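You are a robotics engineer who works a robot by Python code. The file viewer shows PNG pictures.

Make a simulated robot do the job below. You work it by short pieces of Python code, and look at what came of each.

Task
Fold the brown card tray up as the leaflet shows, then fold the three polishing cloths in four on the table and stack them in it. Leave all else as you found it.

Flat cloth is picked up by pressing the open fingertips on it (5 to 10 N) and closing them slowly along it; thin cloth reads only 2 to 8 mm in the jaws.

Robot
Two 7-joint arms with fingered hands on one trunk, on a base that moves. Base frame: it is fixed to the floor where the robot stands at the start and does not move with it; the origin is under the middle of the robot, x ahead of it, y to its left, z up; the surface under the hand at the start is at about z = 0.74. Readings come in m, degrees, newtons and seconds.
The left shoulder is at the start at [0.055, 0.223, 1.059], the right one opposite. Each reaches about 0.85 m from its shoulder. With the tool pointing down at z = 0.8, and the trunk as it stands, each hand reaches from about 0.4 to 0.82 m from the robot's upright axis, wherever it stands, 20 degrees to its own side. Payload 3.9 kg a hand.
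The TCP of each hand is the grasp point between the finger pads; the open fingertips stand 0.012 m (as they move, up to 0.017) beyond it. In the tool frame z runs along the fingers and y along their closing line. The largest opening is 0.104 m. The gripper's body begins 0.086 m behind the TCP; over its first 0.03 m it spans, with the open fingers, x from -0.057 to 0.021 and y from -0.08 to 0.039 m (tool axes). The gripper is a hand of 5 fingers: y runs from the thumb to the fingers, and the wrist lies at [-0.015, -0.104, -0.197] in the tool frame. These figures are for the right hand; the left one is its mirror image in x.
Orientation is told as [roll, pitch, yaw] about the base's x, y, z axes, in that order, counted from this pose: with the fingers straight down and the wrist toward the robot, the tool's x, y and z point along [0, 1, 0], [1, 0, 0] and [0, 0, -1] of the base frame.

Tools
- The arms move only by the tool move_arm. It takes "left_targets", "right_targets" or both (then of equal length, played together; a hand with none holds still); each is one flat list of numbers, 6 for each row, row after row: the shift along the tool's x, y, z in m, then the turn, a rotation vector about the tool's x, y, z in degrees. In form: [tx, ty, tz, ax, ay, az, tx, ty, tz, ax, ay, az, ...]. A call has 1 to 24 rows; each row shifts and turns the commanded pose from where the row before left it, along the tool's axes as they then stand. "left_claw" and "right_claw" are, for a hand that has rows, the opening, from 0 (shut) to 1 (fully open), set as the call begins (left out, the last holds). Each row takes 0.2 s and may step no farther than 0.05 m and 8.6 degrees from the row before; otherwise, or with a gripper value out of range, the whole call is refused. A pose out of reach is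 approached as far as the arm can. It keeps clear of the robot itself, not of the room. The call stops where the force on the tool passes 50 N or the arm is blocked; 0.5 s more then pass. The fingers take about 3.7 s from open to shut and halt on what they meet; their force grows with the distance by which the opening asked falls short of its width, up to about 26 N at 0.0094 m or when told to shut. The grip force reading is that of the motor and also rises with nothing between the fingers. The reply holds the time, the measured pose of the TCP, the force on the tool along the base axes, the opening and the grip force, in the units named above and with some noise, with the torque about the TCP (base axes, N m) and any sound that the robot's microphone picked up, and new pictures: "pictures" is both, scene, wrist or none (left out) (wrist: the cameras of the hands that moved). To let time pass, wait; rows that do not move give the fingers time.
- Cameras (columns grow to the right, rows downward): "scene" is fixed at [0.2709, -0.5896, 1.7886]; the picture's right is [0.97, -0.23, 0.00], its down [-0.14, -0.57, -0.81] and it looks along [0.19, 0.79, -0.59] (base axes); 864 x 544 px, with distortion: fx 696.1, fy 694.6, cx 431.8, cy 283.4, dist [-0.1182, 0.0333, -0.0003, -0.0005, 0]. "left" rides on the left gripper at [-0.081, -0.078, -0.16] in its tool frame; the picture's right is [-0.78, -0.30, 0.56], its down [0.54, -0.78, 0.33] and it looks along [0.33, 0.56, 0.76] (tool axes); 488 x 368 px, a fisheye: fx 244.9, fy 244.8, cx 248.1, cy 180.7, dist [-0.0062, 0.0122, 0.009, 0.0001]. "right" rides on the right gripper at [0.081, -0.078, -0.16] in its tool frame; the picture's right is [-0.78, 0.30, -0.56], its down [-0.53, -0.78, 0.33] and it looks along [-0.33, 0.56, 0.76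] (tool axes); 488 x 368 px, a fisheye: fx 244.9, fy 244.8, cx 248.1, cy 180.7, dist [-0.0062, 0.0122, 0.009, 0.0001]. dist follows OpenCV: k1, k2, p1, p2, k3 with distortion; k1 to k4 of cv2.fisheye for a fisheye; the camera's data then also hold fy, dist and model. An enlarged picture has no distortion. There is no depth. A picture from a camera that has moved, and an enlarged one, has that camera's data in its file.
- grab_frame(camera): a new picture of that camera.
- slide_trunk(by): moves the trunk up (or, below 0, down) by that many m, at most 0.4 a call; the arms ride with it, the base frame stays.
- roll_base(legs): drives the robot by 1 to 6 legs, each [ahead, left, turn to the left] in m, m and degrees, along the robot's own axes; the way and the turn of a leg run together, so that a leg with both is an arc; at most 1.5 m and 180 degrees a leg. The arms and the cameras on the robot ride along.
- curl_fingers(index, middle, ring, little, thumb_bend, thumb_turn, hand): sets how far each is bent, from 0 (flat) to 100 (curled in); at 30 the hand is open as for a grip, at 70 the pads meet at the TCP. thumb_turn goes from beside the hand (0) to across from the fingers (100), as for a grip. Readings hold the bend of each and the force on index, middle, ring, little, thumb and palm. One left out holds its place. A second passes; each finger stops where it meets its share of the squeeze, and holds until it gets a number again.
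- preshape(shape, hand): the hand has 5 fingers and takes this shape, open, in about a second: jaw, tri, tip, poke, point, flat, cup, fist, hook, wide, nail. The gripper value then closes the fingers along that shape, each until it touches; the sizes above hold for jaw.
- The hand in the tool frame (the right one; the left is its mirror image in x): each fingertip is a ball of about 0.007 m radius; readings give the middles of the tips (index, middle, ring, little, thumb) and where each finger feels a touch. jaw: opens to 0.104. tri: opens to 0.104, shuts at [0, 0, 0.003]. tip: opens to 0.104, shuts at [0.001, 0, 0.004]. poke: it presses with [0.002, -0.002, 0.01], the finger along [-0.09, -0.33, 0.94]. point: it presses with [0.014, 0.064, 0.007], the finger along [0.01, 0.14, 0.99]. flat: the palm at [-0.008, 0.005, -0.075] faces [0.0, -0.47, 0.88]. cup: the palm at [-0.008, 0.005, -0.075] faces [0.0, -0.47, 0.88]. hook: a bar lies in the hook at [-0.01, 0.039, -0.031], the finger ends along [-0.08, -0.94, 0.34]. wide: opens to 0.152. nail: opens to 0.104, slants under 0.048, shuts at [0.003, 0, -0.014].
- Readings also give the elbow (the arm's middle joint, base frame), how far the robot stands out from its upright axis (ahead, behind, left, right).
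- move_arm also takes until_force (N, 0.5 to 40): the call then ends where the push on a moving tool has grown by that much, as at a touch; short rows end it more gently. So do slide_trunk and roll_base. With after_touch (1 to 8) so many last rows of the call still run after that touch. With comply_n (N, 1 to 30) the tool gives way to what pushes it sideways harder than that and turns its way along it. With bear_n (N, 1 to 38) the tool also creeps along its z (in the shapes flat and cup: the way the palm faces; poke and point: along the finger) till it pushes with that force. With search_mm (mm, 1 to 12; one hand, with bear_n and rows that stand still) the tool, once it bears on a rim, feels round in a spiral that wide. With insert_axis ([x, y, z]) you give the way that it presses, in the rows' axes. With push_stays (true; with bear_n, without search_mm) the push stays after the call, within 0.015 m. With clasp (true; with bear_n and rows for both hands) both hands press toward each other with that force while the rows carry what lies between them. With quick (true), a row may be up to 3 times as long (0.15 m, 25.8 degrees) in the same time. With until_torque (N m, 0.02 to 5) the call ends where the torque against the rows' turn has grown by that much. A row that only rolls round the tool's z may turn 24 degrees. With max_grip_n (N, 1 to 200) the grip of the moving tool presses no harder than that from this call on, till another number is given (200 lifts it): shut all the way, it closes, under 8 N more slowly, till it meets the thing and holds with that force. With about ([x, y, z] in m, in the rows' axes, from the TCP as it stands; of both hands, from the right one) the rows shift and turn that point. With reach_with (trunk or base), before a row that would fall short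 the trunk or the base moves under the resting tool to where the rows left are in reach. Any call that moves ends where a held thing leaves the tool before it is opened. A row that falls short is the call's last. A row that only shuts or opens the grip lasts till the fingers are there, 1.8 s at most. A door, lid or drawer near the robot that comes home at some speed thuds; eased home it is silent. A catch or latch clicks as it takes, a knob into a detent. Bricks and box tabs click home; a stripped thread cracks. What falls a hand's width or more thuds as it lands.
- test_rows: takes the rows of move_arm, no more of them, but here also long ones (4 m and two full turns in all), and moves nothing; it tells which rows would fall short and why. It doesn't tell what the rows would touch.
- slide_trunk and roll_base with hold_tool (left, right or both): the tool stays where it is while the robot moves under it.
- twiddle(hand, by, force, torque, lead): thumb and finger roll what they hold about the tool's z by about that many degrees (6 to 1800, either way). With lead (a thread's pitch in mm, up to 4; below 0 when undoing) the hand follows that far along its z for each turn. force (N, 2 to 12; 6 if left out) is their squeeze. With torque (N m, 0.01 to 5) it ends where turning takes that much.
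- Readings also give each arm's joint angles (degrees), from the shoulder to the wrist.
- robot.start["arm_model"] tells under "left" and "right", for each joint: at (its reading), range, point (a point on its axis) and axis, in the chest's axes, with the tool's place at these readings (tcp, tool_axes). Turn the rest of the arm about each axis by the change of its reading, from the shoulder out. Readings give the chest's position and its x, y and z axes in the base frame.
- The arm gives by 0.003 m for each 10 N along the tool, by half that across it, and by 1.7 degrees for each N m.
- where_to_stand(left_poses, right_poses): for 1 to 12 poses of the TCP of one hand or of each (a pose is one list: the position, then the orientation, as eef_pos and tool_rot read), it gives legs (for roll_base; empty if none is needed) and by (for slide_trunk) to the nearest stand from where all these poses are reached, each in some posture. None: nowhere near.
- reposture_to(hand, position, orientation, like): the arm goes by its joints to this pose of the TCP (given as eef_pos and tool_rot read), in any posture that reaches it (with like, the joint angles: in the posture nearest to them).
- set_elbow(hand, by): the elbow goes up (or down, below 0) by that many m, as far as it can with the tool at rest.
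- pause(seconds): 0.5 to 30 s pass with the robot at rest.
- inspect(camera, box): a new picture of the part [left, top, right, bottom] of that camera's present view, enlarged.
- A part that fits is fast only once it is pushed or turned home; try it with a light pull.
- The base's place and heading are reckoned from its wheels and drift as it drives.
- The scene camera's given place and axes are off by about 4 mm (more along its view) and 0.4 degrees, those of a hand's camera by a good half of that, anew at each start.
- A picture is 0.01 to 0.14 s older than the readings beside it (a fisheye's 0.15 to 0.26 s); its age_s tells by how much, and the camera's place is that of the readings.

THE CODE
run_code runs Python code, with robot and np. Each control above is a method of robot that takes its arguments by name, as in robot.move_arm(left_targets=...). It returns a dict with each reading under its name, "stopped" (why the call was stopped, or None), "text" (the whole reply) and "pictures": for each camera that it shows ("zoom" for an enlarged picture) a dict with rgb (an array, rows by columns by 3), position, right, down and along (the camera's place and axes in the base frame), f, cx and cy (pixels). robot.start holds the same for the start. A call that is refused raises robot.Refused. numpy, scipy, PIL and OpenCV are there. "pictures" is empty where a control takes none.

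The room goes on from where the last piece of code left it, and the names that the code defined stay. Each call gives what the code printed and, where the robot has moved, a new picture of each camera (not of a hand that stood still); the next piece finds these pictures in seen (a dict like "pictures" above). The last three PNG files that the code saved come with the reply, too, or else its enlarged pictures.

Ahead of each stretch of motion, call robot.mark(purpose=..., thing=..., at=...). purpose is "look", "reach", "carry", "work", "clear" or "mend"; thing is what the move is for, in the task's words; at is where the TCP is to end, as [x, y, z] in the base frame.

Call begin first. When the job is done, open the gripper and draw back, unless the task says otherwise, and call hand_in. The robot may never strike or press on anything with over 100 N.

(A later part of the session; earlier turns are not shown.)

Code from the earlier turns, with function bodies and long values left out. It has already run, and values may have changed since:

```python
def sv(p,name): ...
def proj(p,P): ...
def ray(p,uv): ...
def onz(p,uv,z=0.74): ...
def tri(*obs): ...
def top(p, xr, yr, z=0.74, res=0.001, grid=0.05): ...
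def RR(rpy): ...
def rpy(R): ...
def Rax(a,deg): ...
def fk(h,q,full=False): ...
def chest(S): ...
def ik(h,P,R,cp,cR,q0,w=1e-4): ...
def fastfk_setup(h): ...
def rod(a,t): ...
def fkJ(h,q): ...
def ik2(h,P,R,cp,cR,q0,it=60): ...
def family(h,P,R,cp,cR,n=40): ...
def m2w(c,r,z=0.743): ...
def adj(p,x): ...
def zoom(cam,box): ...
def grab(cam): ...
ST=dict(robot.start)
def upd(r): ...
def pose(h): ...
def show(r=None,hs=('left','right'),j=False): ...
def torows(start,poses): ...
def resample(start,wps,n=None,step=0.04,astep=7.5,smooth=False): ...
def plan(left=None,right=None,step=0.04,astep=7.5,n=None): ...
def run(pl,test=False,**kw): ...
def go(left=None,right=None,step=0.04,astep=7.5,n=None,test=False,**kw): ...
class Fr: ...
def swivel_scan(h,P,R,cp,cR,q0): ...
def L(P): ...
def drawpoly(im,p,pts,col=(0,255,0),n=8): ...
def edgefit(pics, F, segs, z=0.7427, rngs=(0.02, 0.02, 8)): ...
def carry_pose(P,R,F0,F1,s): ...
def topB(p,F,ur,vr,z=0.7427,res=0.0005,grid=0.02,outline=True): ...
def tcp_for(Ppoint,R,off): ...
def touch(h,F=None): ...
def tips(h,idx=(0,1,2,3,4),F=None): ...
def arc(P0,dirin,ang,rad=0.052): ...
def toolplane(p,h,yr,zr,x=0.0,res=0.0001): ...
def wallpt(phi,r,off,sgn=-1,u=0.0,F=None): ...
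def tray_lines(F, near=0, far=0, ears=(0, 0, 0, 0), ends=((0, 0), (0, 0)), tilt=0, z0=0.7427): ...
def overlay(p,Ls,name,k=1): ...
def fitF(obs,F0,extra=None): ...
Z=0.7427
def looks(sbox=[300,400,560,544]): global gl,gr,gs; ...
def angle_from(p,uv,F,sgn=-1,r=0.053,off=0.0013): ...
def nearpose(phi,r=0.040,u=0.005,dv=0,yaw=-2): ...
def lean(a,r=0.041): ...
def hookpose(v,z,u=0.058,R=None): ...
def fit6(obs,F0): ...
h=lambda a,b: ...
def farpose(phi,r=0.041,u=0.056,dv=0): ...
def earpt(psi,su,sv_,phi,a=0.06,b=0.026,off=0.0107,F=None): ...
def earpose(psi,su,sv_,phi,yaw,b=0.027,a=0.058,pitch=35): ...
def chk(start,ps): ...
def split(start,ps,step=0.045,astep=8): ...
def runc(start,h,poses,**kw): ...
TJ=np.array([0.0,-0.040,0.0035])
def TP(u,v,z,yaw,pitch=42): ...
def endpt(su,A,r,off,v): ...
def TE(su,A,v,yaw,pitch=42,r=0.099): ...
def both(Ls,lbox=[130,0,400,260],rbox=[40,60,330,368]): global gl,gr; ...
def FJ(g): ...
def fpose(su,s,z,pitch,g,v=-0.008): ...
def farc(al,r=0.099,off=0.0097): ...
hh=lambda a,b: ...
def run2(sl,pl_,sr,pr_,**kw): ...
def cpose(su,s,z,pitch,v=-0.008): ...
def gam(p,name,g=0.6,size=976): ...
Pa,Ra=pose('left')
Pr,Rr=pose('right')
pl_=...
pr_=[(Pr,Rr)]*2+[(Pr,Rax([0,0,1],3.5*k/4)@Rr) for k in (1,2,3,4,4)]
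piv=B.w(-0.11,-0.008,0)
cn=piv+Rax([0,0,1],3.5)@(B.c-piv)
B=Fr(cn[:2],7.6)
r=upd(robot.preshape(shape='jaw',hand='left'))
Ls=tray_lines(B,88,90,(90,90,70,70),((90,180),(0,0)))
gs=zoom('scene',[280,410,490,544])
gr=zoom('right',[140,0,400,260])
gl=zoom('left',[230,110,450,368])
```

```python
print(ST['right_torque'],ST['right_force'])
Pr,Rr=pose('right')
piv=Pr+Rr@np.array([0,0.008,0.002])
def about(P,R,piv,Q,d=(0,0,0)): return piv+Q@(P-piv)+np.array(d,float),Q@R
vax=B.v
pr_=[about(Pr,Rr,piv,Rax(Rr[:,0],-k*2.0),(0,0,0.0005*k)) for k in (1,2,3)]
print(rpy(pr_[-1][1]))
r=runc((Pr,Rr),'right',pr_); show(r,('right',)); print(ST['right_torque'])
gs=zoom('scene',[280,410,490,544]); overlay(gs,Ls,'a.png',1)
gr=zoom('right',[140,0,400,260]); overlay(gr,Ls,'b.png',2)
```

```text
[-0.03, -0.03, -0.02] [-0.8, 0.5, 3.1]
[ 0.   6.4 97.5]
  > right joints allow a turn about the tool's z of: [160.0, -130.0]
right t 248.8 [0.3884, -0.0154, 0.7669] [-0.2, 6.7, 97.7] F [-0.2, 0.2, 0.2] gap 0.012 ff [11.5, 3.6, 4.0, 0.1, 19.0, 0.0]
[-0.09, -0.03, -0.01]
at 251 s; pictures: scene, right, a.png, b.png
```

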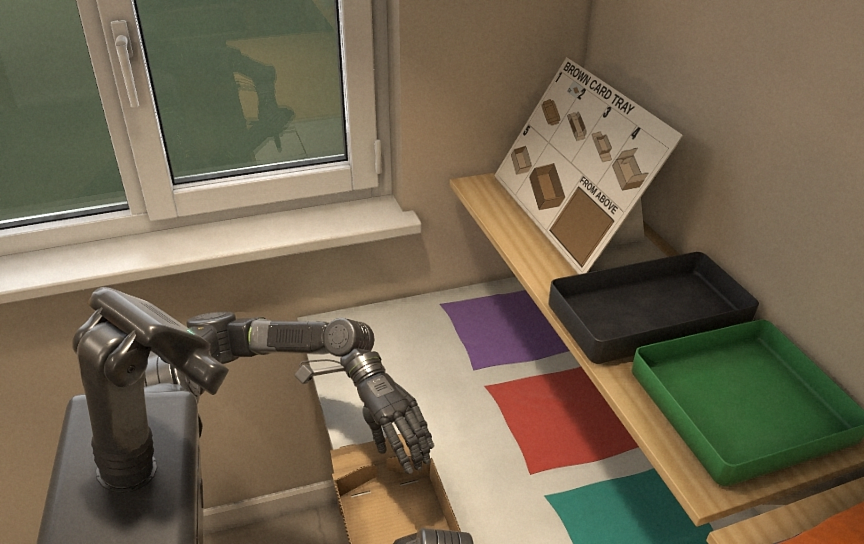

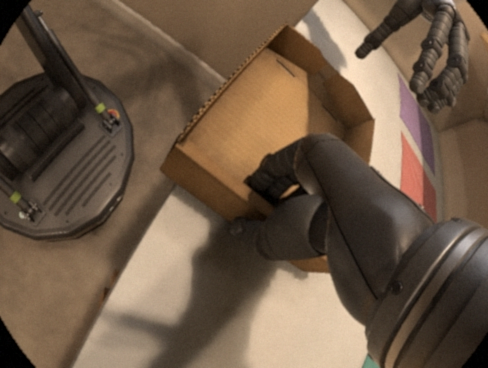

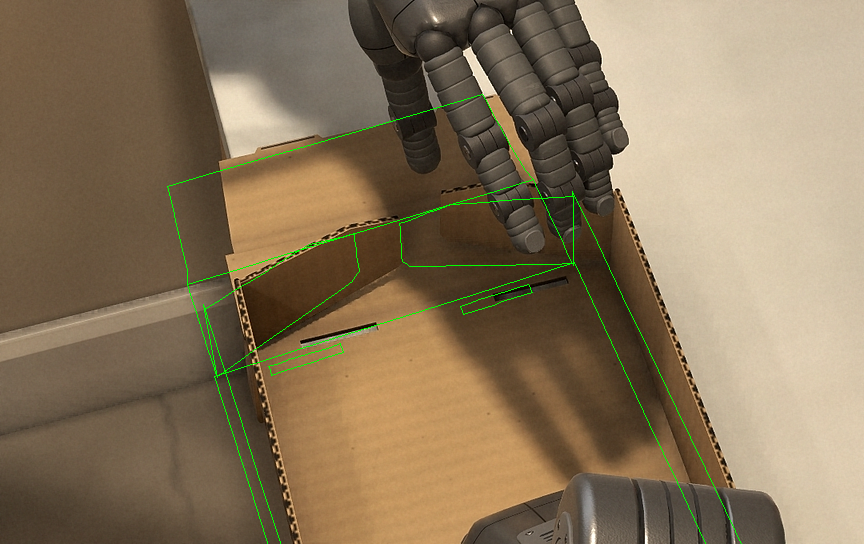

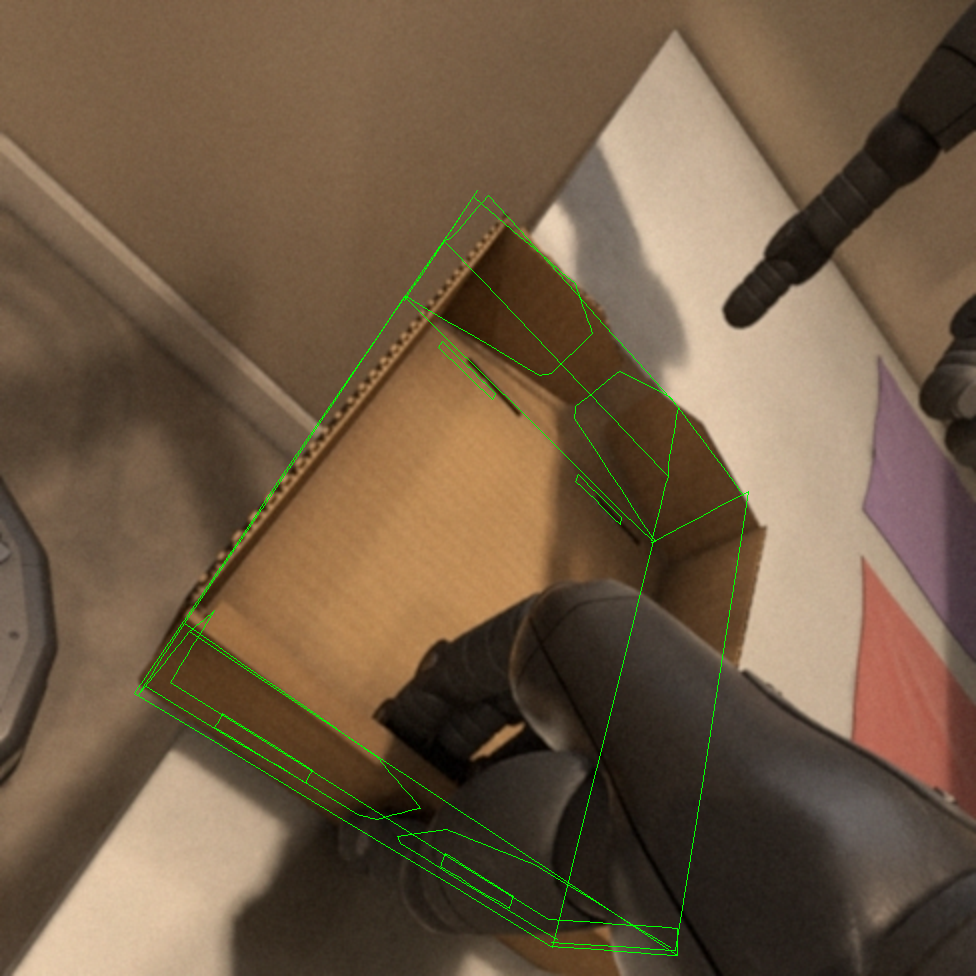

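```python
Pr,Rr=pose('right')
pr_=[about(Pr,Rr,piv,Rax([0,0,1],k*1.25),-B.v*0.001*k) for k in (1,2,3,4)]
r=runc((Pr,Rr),'right',pr_); show(r,('right',)); print(ST['right_torque'])
gs=zoom('scene',[280,410,490,544]); overlay(gs,Ls,'a.png',1)
gr=zoom('right',[140,0,400,260]); overlay(gr,Ls,'b.png',2)
```

```text
> right joints allow a turn about the tool's z of: [170.0, -130.0]
right t 254.6 [0.3842, -0.0157, 0.7667] [-0.2, 6.7, 102.6] F [-0.2, 0.3, 0.4] gap 0.012 ff [11.8, 3.7, 4.0, 0.0, 19.2, 0.0]
[-0.07, -0.04, -0.01]
at 257 s; pictures: scene, right, a.png, b.png
```

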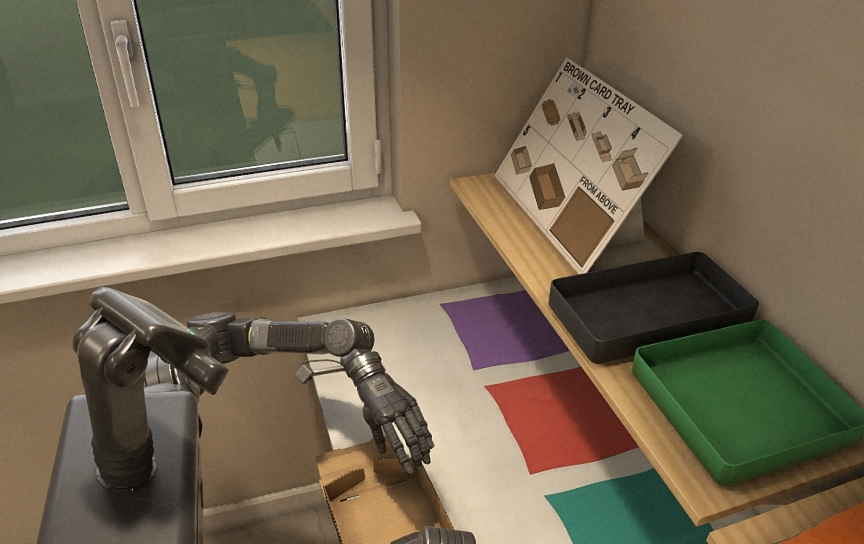

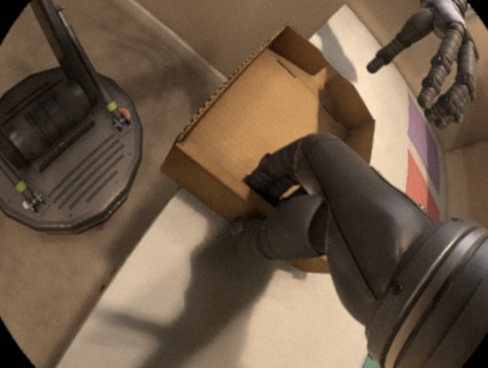

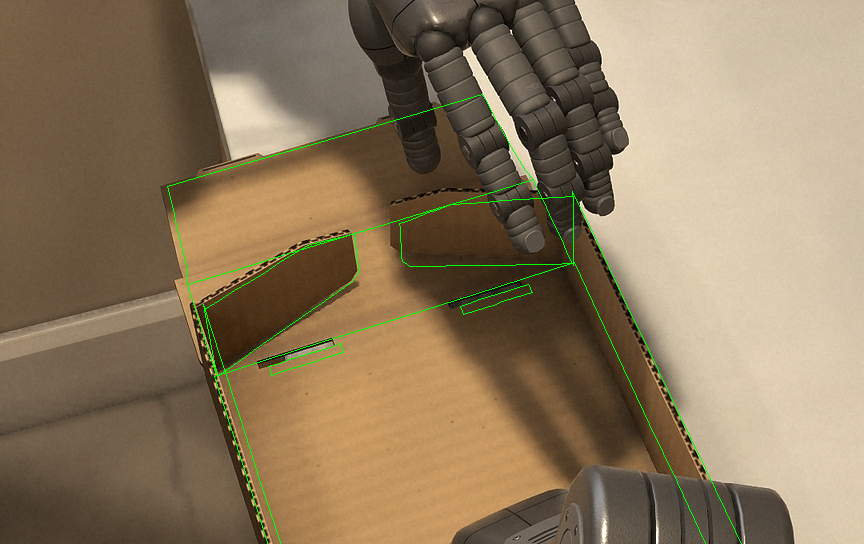

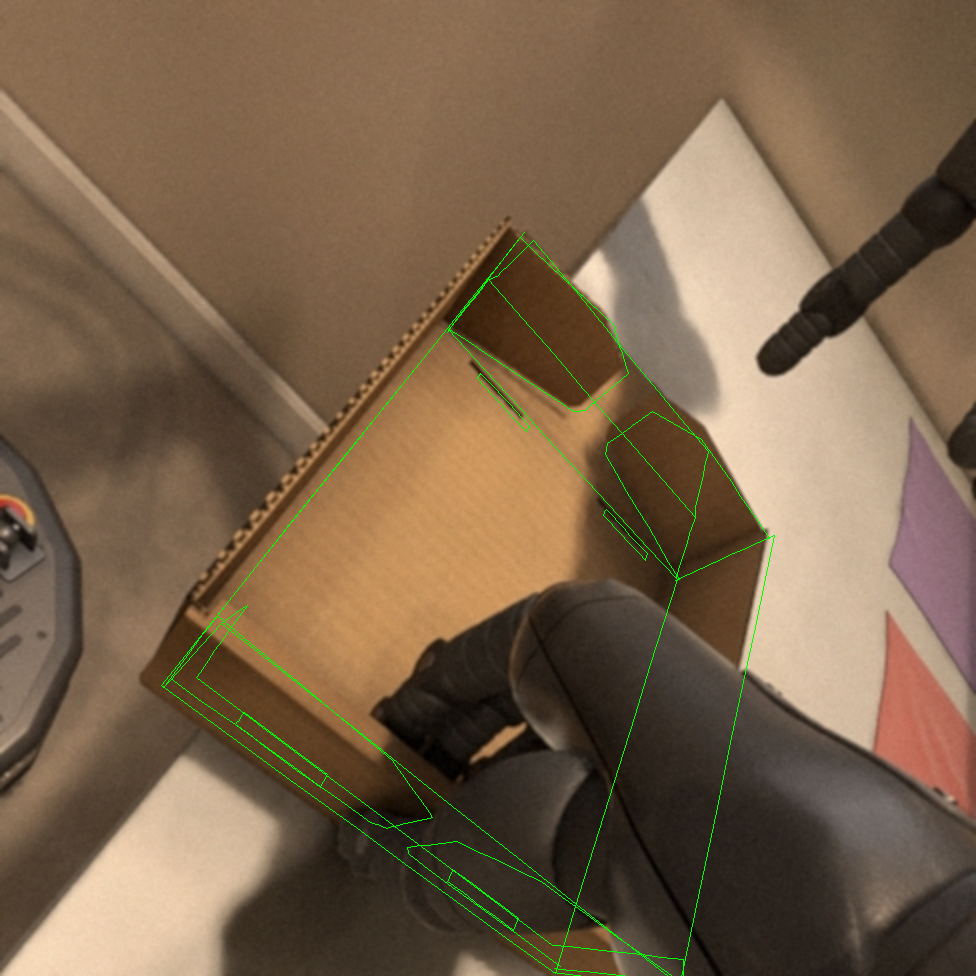

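```python
c=B.w(0,-0.006,0); B=Fr(c[:2],7.9)
for u_ in (-0.05,0.213,0.26):
    vs=np.linspace(-0.1,0,201); k=np.argmin([abs(0.3275-0.069*B.w(u_,v_,0)[1]-B.w(u_,v_,0)[0]) for v_ in vs]); print(u_,'edge v',vs[k])
pre=[TP(0.22,-0.055,0.815,-76),TP(0.262,-0.064,0.765,-76),TP(0.256,-0.064,0.724,-76)]
under=[TP(0.213,-0.064,0.722,-76)]
arc=[TE(1,A_,-0.064+0.02*max(0,(A_-30))/60,-76) for A_ in (0,15,30,45,60,75,90)]
go(left=pre+under,test=True)
rows=torows(pose('left'),pre+under+arc); print(robot.test_rows(left_targets=rows)['text'])
cp,cR=chest(ST)
for P_,R_ in (pre[0],under[0],arc[-1]):
    q,e,Ps=ik2('left',P_,R_,cp,cR,ST['left_joint angles']); print(q.round(0),round(e,4),'elbow',Ps[3].round(2),'wrist',Ps[5].round(2))
```

```text
-0.05 edge v -0.060500000000000005
0.213 edge v -0.042
0.26 edge v -0.03900000000000001
8 rows; test: every row is in reach
left fingertips at the last pose, as now bent (base frame): [[0.307, 0.235, 0.789], [0.323, 0.24, 0.788], [0.338, 0.248, 0.792], [0.346, 0.268, 0.804], [0.279, 0.319, 0.711]]
every row is in reach
left fingertips at the last pose, as now bent (base frame): [[0.338, 0.148, 0.909], [0.354, 0.153, 0.908], [0.37, 0.161, 0.912], [0.378, 0.181, 0.924], [0.311, 0.232, 0.831]]
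[-30.  49.  38. 120. 134. -69. -77.] 0.0 elbow [-0.06  0.48  0.89] wrist [0.24 0.49 0.92]
[-30.  47.  24. 111. 132. -67. -93.] 0.0 elbow [-0.07  0.47  0.88] wrist [0.23 0.48 0.83]
[-23.  58.  23. 133. 128. -47. -66.] 0.0 elbow [-0.02  0.5   0.91] wrist [0.26 0.39 0.95]
at 260 s; pictures: scene
```

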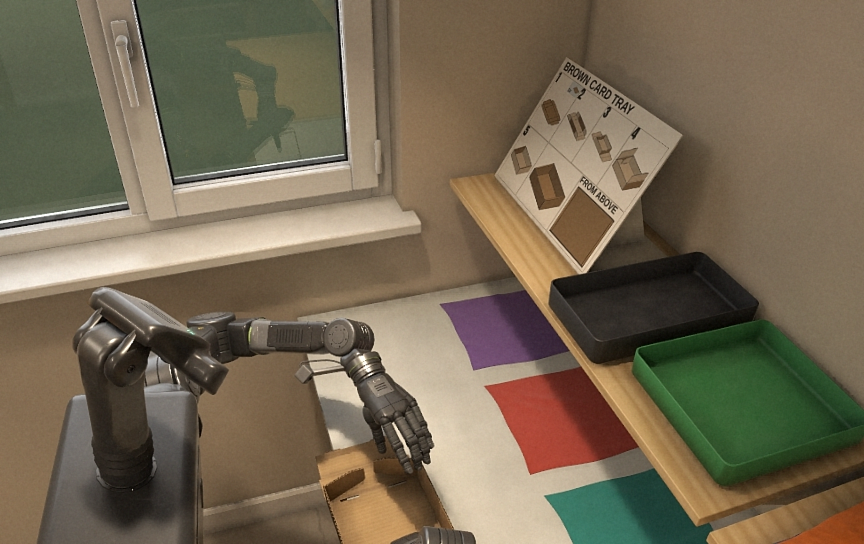

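```python
Pr,Rr=pose('right'); print(np.round(B.l(Pr),4))
u0,v0,z0_=B.l(Pr)
us=[u0+0.001,u0+0.003,-0.111,-0.109,-0.107,-0.104,-0.101,-0.098,-0.096,-0.094,-0.094]
yw=[94.7,94.7,94,93,92,91,90,90,90,90,90]
zs=[0.024,0.024,0.024,0.024,0.023,0.022,0.021,0.020,0.019,0.0185,0.018]
pr_=[(B.w(u_,v0+0.0007*k,Z+z_),B.R(y_,-6.5+0.15*k)) for k,(u_,y_,z_) in enumerate(zip(us,yw,zs))]
pl_=resample(pose('left'),pre,11)
robot.mark(purpose='reach',thing='left end flap of the card tray',at=list(pl_[-1][0]))
r=run2(pose('left'),pl_,(Pr,Rr),pr_,left_claw=0.62,right_claw=0.7); show(r); tips('right',(0,1,4)); tips('left',(0,4))
Ls=tray_lines(B,88,90,(90,90,70,70),((90,180),(0,0)))
gs=zoom('scene',[280,410,490,544]); overlay(gs,Ls,'a.png',1)
gr=zoom('right',[130,20,400,290]); overlay(gr,Ls,'b.png',2)
gl=zoom('left',[170,110,428,368]); overlay(gl,Ls,'c.png',2)
```

```text
[-0.1184 -0.0095  0.7667]
  > left joints allow a turn about the tool's z of: [120.0, -70.0]
  > right joints allow a turn about the tool's z of: [100.0, -160.0]
left t 263.8 [0.2901, 0.3223, 0.7536] [-0.3, -42.2, -68.2] F [-0.2, -0.1, -0.1] gap 0.065 ff [0.1, 0.0, 0.0, 0.0, 0.0, 0.0]
right t 263.8 [0.3879, 0.0091, 0.7615] [-0.2, 4.9, 98.1] F [-0.3, 0.3, 0.0] gap 0.0711 ff [0.0, 0.1, 0.1, 0.0, 0.0, 0.0]
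  tip right 0 [0.0064, 0.0438, 0.0036] [-0.0511 -0.009   0.7541]
  tip right 1 [-0.0113, 0.0426, 0.0048] [-0.0523  0.0087  0.7531]
  tip right 4 [0.0002, -0.0452, 0.0035] [-0.1397 -0.0025  0.7619]
  tip left 0 [-0.0061, 0.0393, 0.0044] [ 0.1967 -0.0545  0.7768]
  tip left 4 [-0.0004, -0.0401, 0.0026] [ 0.2563 -0.0634  0.7247]
at 264 s; pictures: scene, right, left, a.png, b.png, c.png
```

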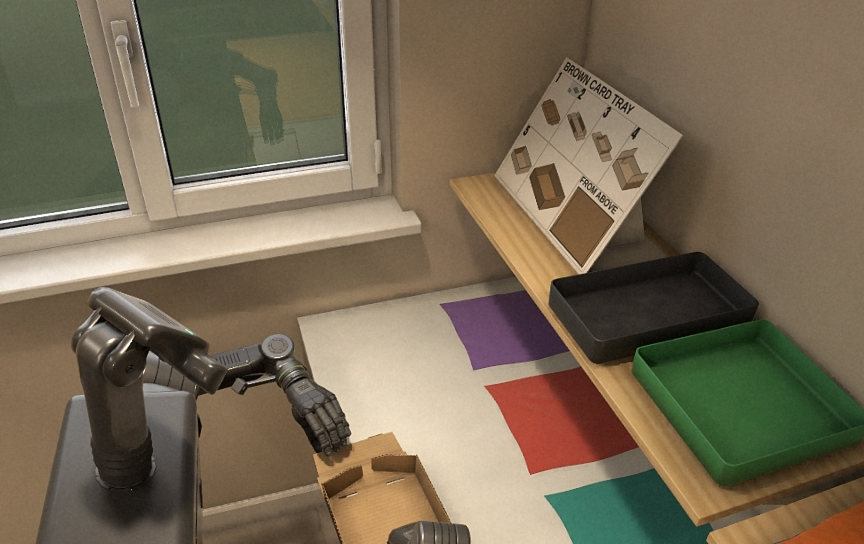

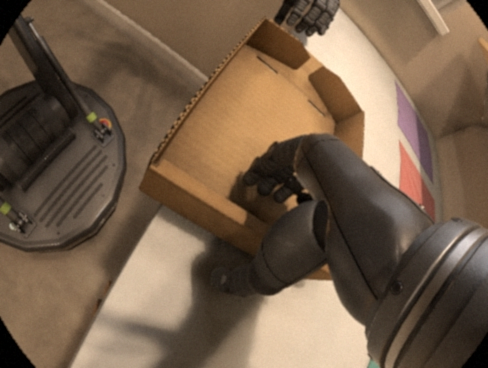

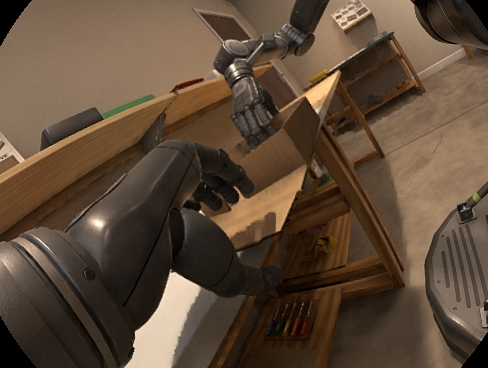

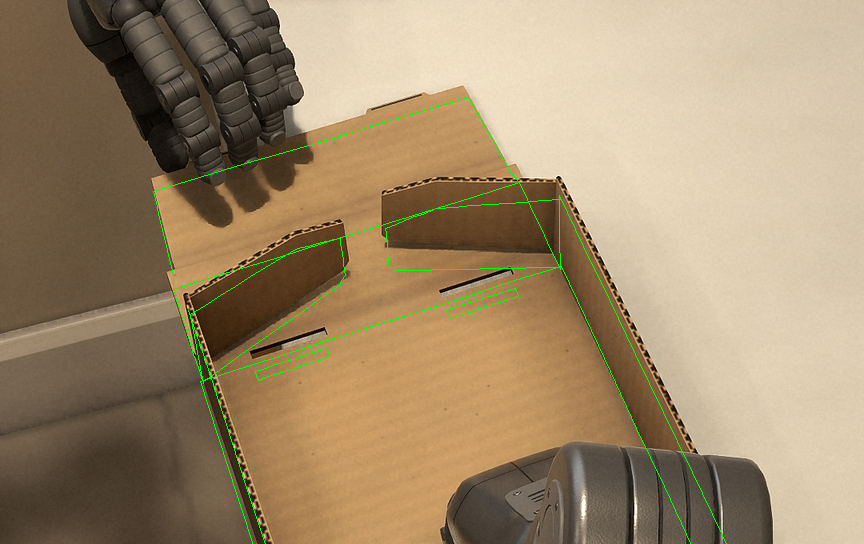

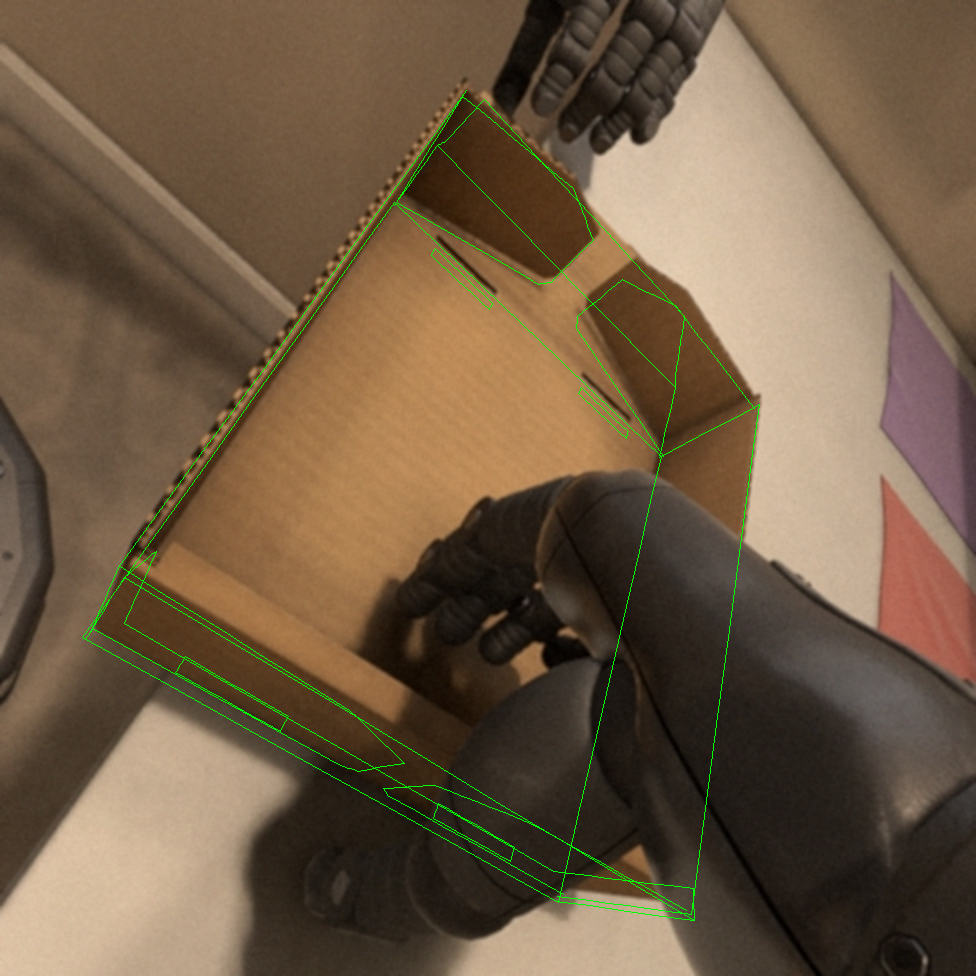

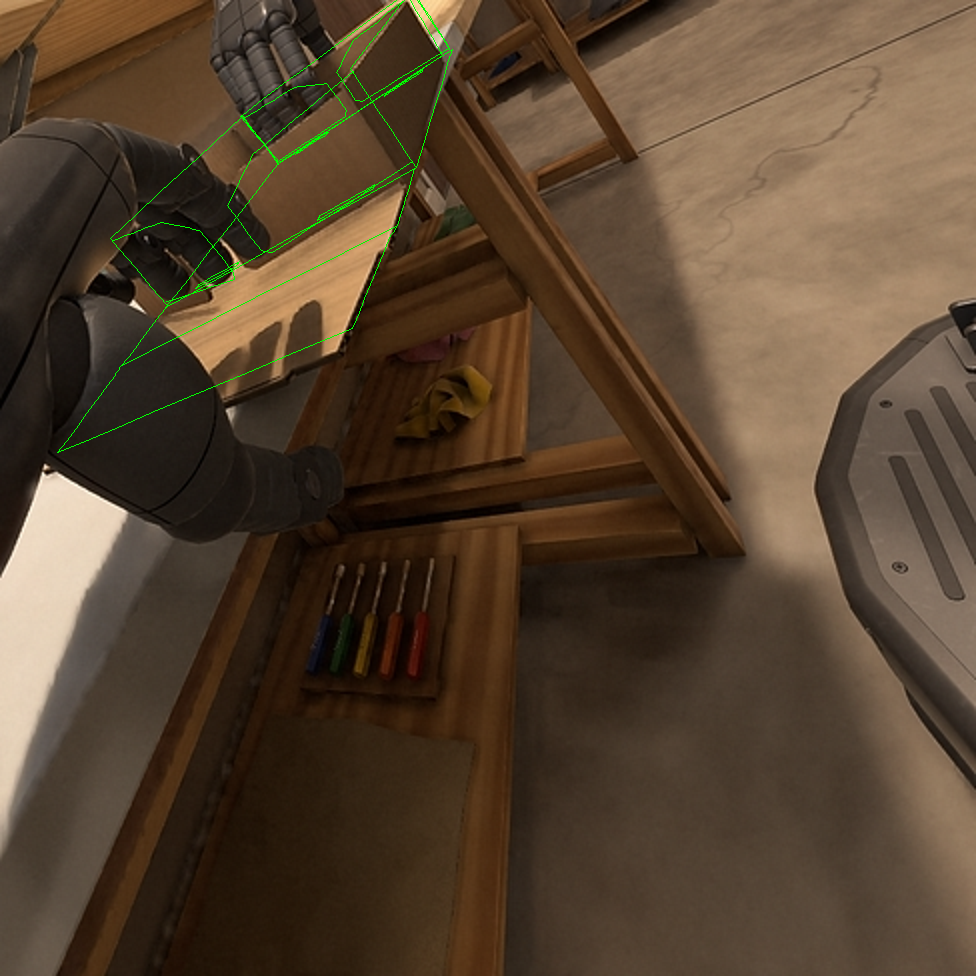

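```python
robot.mark(purpose='work',thing='floor of the card tray',at=list(pose('right')[0]))
r=upd(robot.move_arm(right_targets=[0]*6*5,bear_n=19,push_stays=True)); show(r); touch('right')
gr=zoom('right',[130,20,400,290]); gs=zoom('scene',[280,410,490,544])
obs=[(gr,hh(437,237),(0.1075,-0.063,Z)),(gr,hh(497,292),(0.1075,-0.029,Z)),(gr,hh(583,374),(0.1075,0.029,Z)),(gr,hh(631,419),(0.1075,0.063,Z)),(gr,hh(89,624),(-0.1135,-0.0875,0.741))]
F1=fitF(obs,B)
obs=[(gs,(250,352),(0.1075,-0.063,Z)),(gs,(325,328),(0.1075,-0.029,Z)),(gs,(439,290),(0.1075,0.029,Z)),(gs,(511,269),(0.1075,0.063,Z)),(gs,(152,178),(0.226,-0.081,Z)),(gs,(463,85),(0.226,0.081,Z))]
F2=fitF(obs,B)
Ls=tray_lines(F1,88,90,(90,90,70,70),((90,180),(0,0))); overlay(gs,Ls,'a.png',1); overlay(gr,Ls,'b.png',2)
```

```text
> right joints allow a turn about the tool's z of: [100.0, -160.0]
left t 265.1 [0.2892, 0.3219, 0.7538] [-0.2, -42.2, -68.2] F [-0.4, 0.1, -0.4] gap 0.065 ff [0.0, 0.0, 0.0, 0.0, 0.0, 0.0]
right t 265.1 [0.3878, 0.0101, 0.7571] [-0.4, 3.1, 98.0] F [0.0, -3.4, 19.9] gap 0.0712 ff [14.6, 5.0, 0.0, 0.0, 0.1, 0.0]
  touch right 0 [0.0097, 0.0451, 0.0108] [-0.049  -0.0121  0.7438]
  touch right 1 [-0.0084, 0.042, 0.0123] [-0.0521  0.006   0.7426]
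fit [0.3762 0.113  8.282 ] res mm [1.3 1.9 1.9 2.5 3.4]
fit [0.3776 0.1135 8.1143] res mm [0.9 1.2 1.6 0.6 1.6 1.3]
at 265 s; pictures: scene, right, a.png, b.png
```

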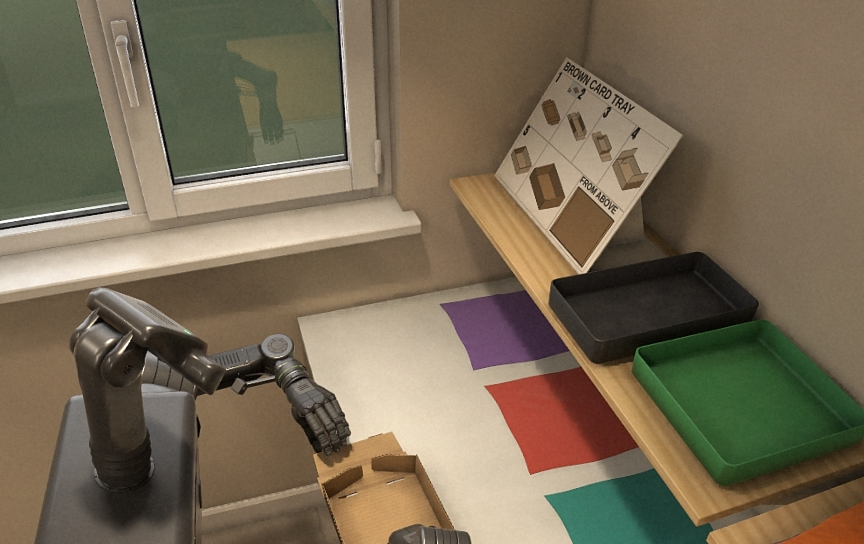

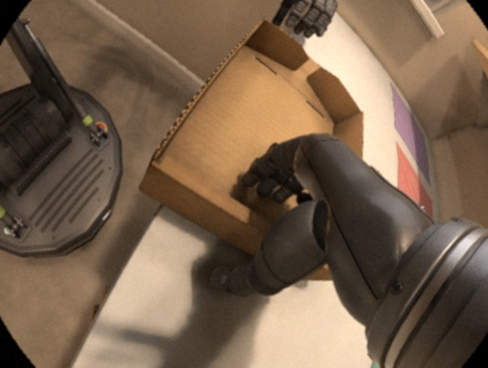

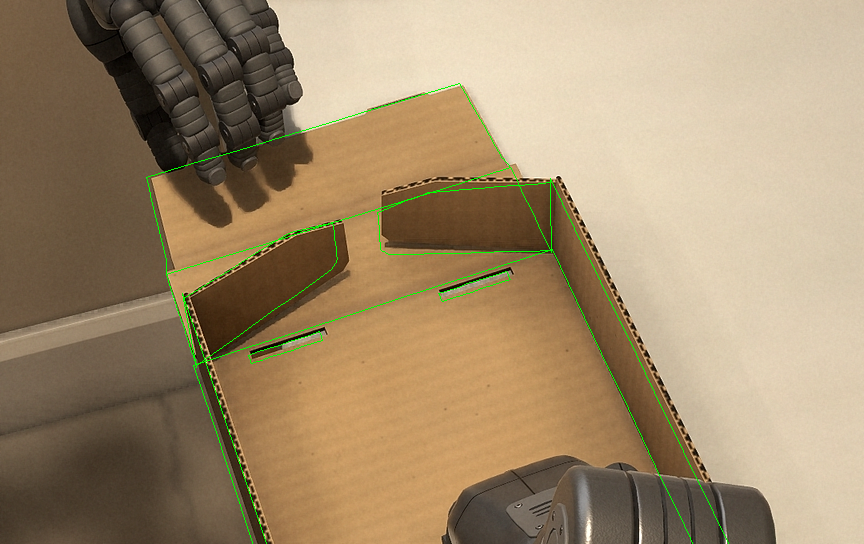

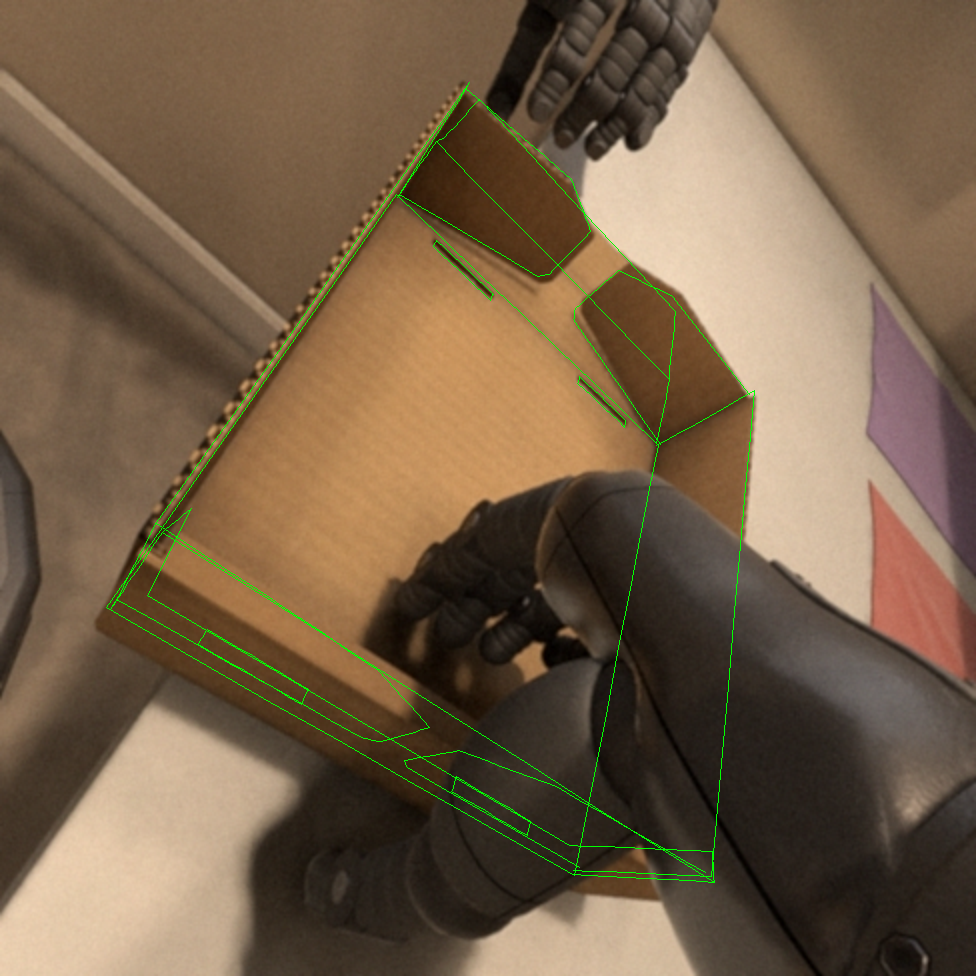

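```python
B=Fr((0.3773,0.1120),8.15)
way=[TP(0.232,-0.064,0.722,-76),TP(0.214,-0.064,0.723,-76)]+[TE(1,A_,-0.064+0.024*max(0,(A_-30))/60,-76-8*max(0,(A_-30))/60) for A_ in (0,10,20,30,40,50,60,70,80,88)]
robot.mark(purpose='work',thing='left end flap of the card tray',at=list(way[-1][0]))
r=runc(pose('left'),'left',way); CMDL=way[-1]; show(r); touch('left'); tips('left',(0,4))
Ls=tray_lines(B,88,90,(90,90,88,88),((90,180),(80,10)))
gs=zoom('scene',[270,380,530,544]); overlay(gs,Ls,'a.png',1)
gr=zoom('right',[170,0,400,230]); overlay(gr,Ls,'b.png',2)
```

```text
> left joints allow a turn about the tool's z of: [160.0, -50.0]
left t 268.8 [0.3267, 0.2042, 0.8696] [0.2, -41.9, -75.6] F [-0.1, 0.1, -0.3] gap 0.0639 ff [0.0, 0.0, 0.0, 0.0, 0.1, 0.0]
right t 268.8 [0.388, 0.0098, 0.7569] [-0.8, 3.1, 98.1] F [-0.9, -3.5, 18.8] gap 0.0709 ff [1.0, 17.7, 0.0, 0.0, 0.0, 0.0]
  tip left 0 [-0.0061, 0.0393, 0.0044] [ 0.0658 -0.0396  0.8926]
  tip left 4 [-0.0004, -0.0401, 0.0026] [ 0.1263 -0.0405  0.8409]
at 269 s; pictures: scene, left, a.png, b.png
```

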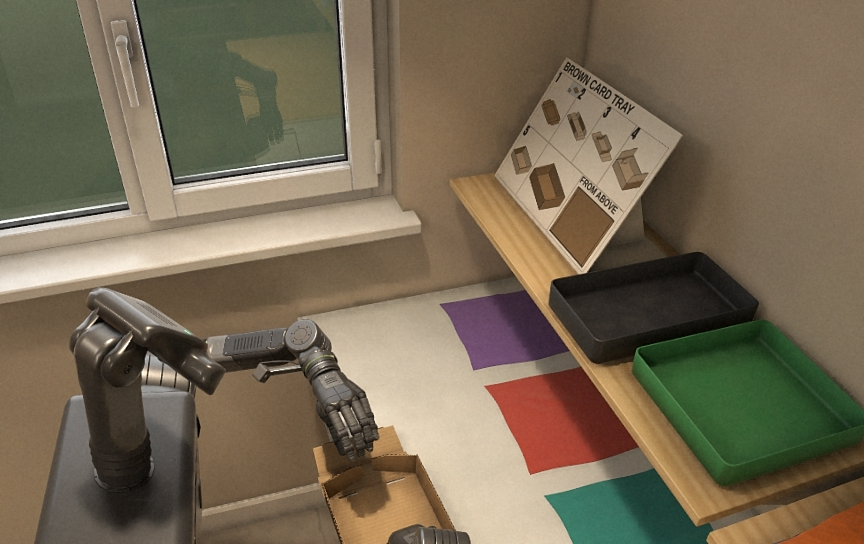

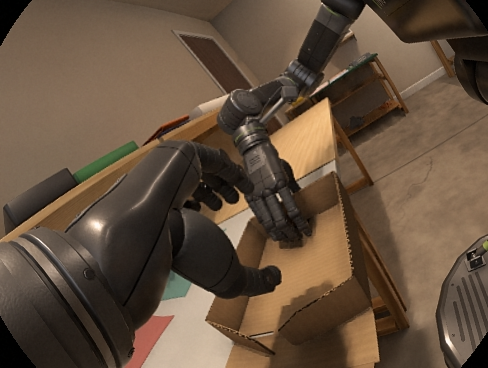

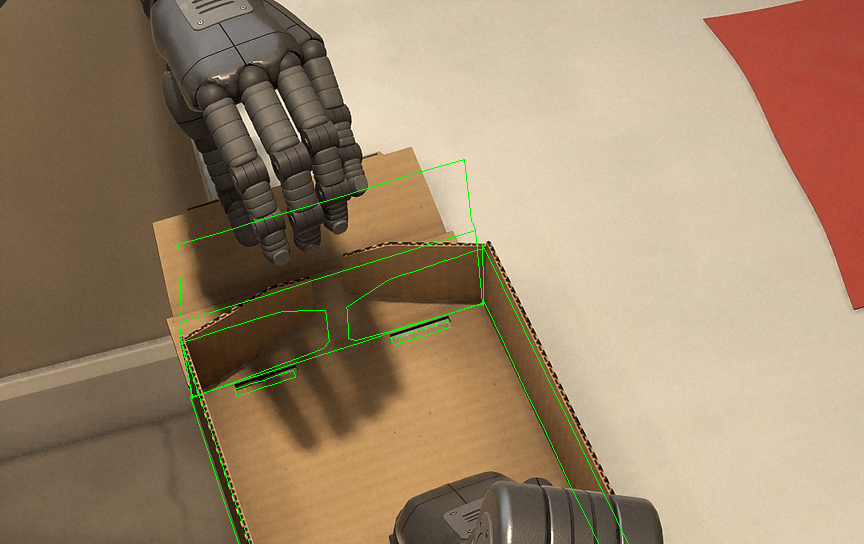

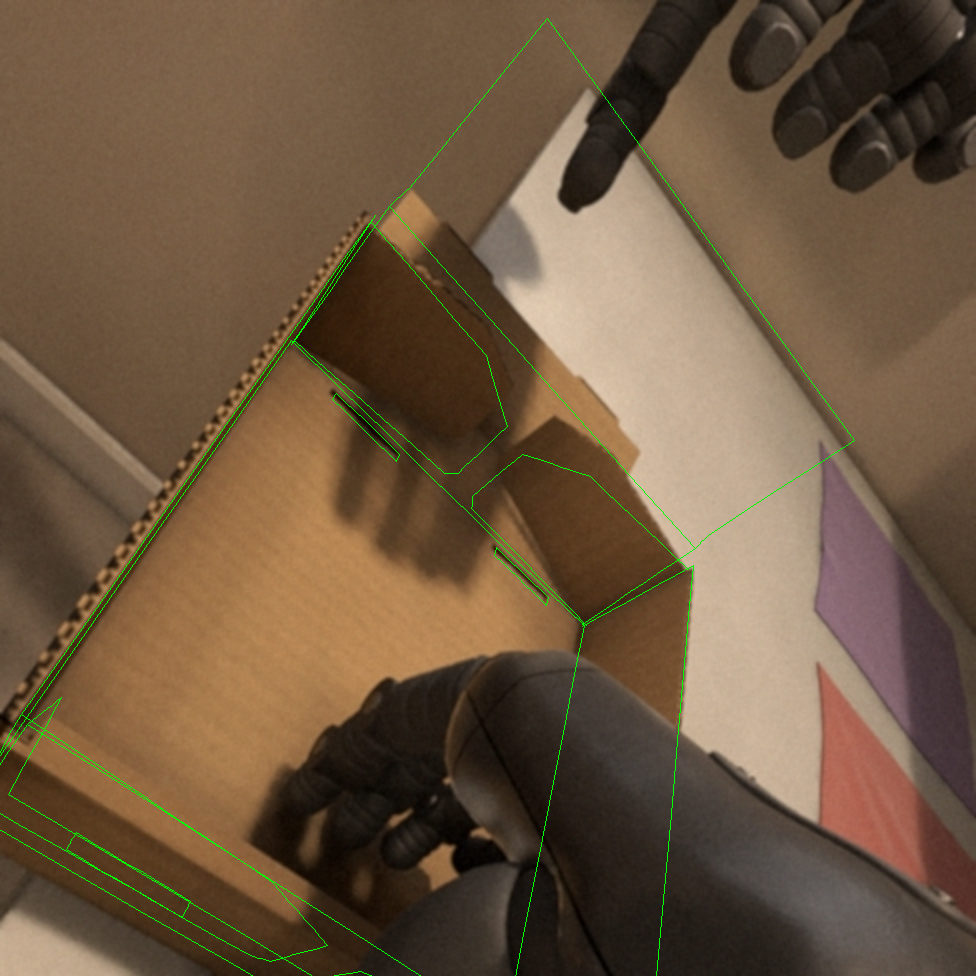

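```python
X,e=tri((gs,(412,147)),(gr,hh(640,453))); print('far tip',np.round(B.l(X),4),e)
X,e=tri((gs,(153,222)),(gr,hh(409,189))); print('near tip',np.round(B.l(X),4),e)
print(np.round(B.l(onz(gs,(167,318),Z+0.004)),4))
```

```text
far tip [0.222  0.0818 0.764 ] [np.float64(0.0008514544151395031), np.float64(0.0008514544151394904)]
near tip [ 0.2213 -0.0813  0.7651] [np.float64(0.002515815009581046), np.float64(0.002515815009581057)]
[ 0.1658 -0.0864  0.7467]
at 269 s; pictures: none, as the robot has not moved
```

```python
back=[TP(0.19,-0.055,0.825,-80),TP(0.245,-0.064,0.79,-76),TP(0.25,-0.064,0.755,-76),TP(0.235,-0.064,0.741,-76),TP(0.212,-0.064,0.741,-76)]
robot.mark(purpose='mend',thing='left end flap of the card tray',at=list(back[-1][0]))
pl_=resample(CMDL,back[:3],6)+back[3:]
r=runc(CMDL,'left',pl_); CMDL=pl_[-1]
way=[TE(1,A_,-0.064+0.024*max(0,(A_-30))/60,-76-8*max(0,(A_-30))/60,r=r_) for A_,r_ in ((10,0.094),(18,0.090),(28,0.087),(38,0.086),(48,0.086),(58,0.086),(68,0.086),(78,0.087),(88,0.088))]
robot.mark(purpose='work',thing='left end flap of the card tray',at=list(way[-1][0]))
r=runc(CMDL,'left',way); CMDL=way[-1]; show(r); touch('left'); tips('left',(0,4))
Ls=tray_lines(B,88,90,(90,90,88,88),((90,180),(75,35)))
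gs=zoom('scene',[270,380,530,544]); overlay(gs,Ls,'a.png',1)
gr=zoom('right',[170,0,400,230]); overlay(gr,Ls,'b.png',2)
```

```text
> left joints allow a turn about the tool's z of: [160.0, -50.0]
left t 273.2 [0.3264, 0.2032, 0.8595] [0.1, -42.0, -75.7] F [-0.3, 0.0, -0.3] gap 0.0643 ff [0.1, 0.0, 0.0, 0.0, 0.0, 0.0]
right t 273.2 [0.3881, 0.0091, 0.757] [-0.8, 3.2, 98.1] F [-0.6, -5.2, 19.1] gap 0.0709 ff [0.2, 18.7, 0.0, 0.0, 0.0, 0.0]
  tip left 0 [-0.0061, 0.0393, 0.0044] [ 0.0649 -0.0401  0.8825]
  tip left 4 [-0.0003, -0.039, 0.0029] [ 0.1243 -0.0406  0.8312]
at 273 s; pictures: scene, left, a.png, b.png
```

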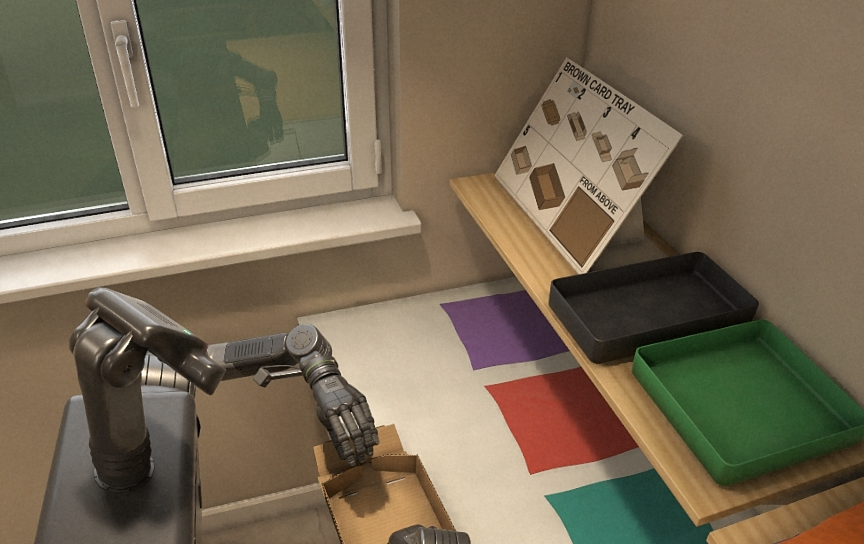

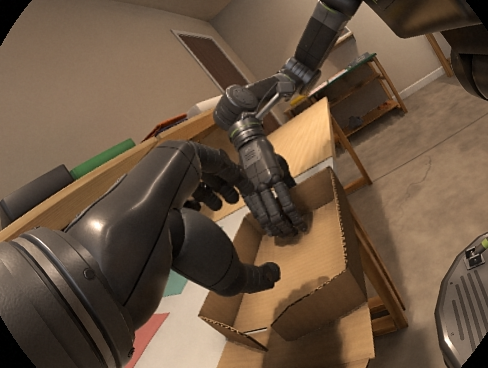

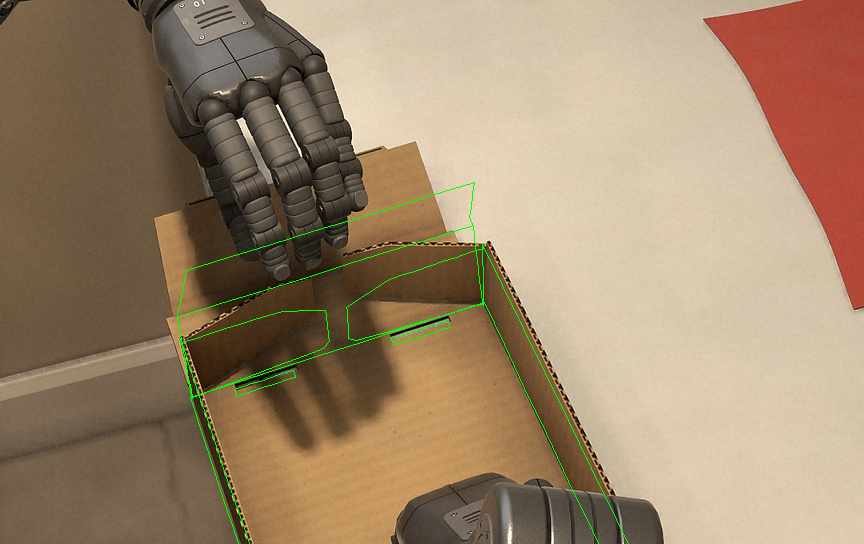

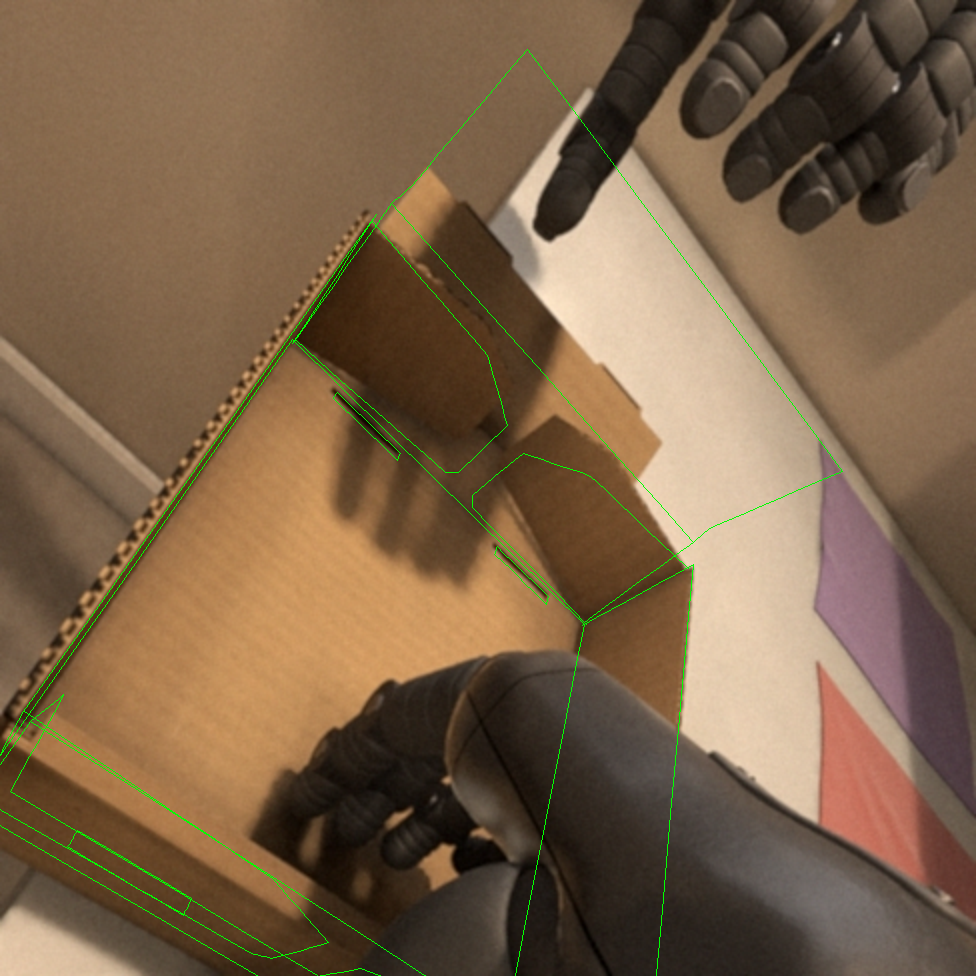

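```python
X,e=tri((gs,(416,142)),(gr,hh(661,442))); print('far tip',np.round(B.l(X),4),e)
X,e=tri((gs,(155,217)),(gr,hh(428,167))); print('near tip',np.round(B.l(X),4),e)
print('B corner',np.round(B.l(onz(gs,(166,319),Z+0.002)),4))
def onv(p,uv,v_):
    o,d=ray(p,uv); ol=B.l(o); dl=np.array([d@B.u,d@B.v,d[2]]); return ol+dl*(v_-ol[1])/dl[1]
Pa,Ra=pose('left')
for uv in [(556,215),(575,180),(592,140),(620,90),(670,20)]:
    q=onv(gr,hh(*uv),-0.0415); print(uv,np.round(q,4),np.round(Ra.T@(B.w(*q)-Pa),4))
X,e=tri((gs,(343,255)),(gr,hh(502,462))); print('far ear tip top',np.round(B.l(X),4),e)
gl=zoom('left',[190,230,328,368]); gam(gl,'a.png',0.8)
gs2=zoom('scene',[310,440,430,516]); sv(gs2,'b.png')
```

```text
far tip [0.2141 0.0812 0.7769] [np.float64(0.0016052780437862606), np.float64(0.0016052780437861335)]
near tip [ 0.2127 -0.0807  0.7787] [np.float64(0.0022515630425793093), np.float64(0.0022515630425793305)]
B corner [ 0.1669 -0.0869  0.7447]
(556, 215) [ 0.1432 -0.0415  0.8233] [ 0.0009 -0.0583 -0.0038]
(575, 180) [ 0.1654 -0.0415  0.8273] [ 0.0033 -0.072  -0.0216]
(592, 140) [ 0.203  -0.0415  0.8287] [ 0.0074 -0.0989 -0.0476]
(620, 90) [ 0.2397 -0.0415  0.8362] [ 0.0114 -0.121  -0.0775]
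(670, 20) [ 0.2654 -0.0415  0.8551] [ 0.0142 -0.1273 -0.1087]
far ear tip top [0.1867 0.0258 0.7282] [np.float64(0.0005087837105140049), np.float64(0.0005087837105141283)]
at 273 s; pictures: a.png, b.png
```

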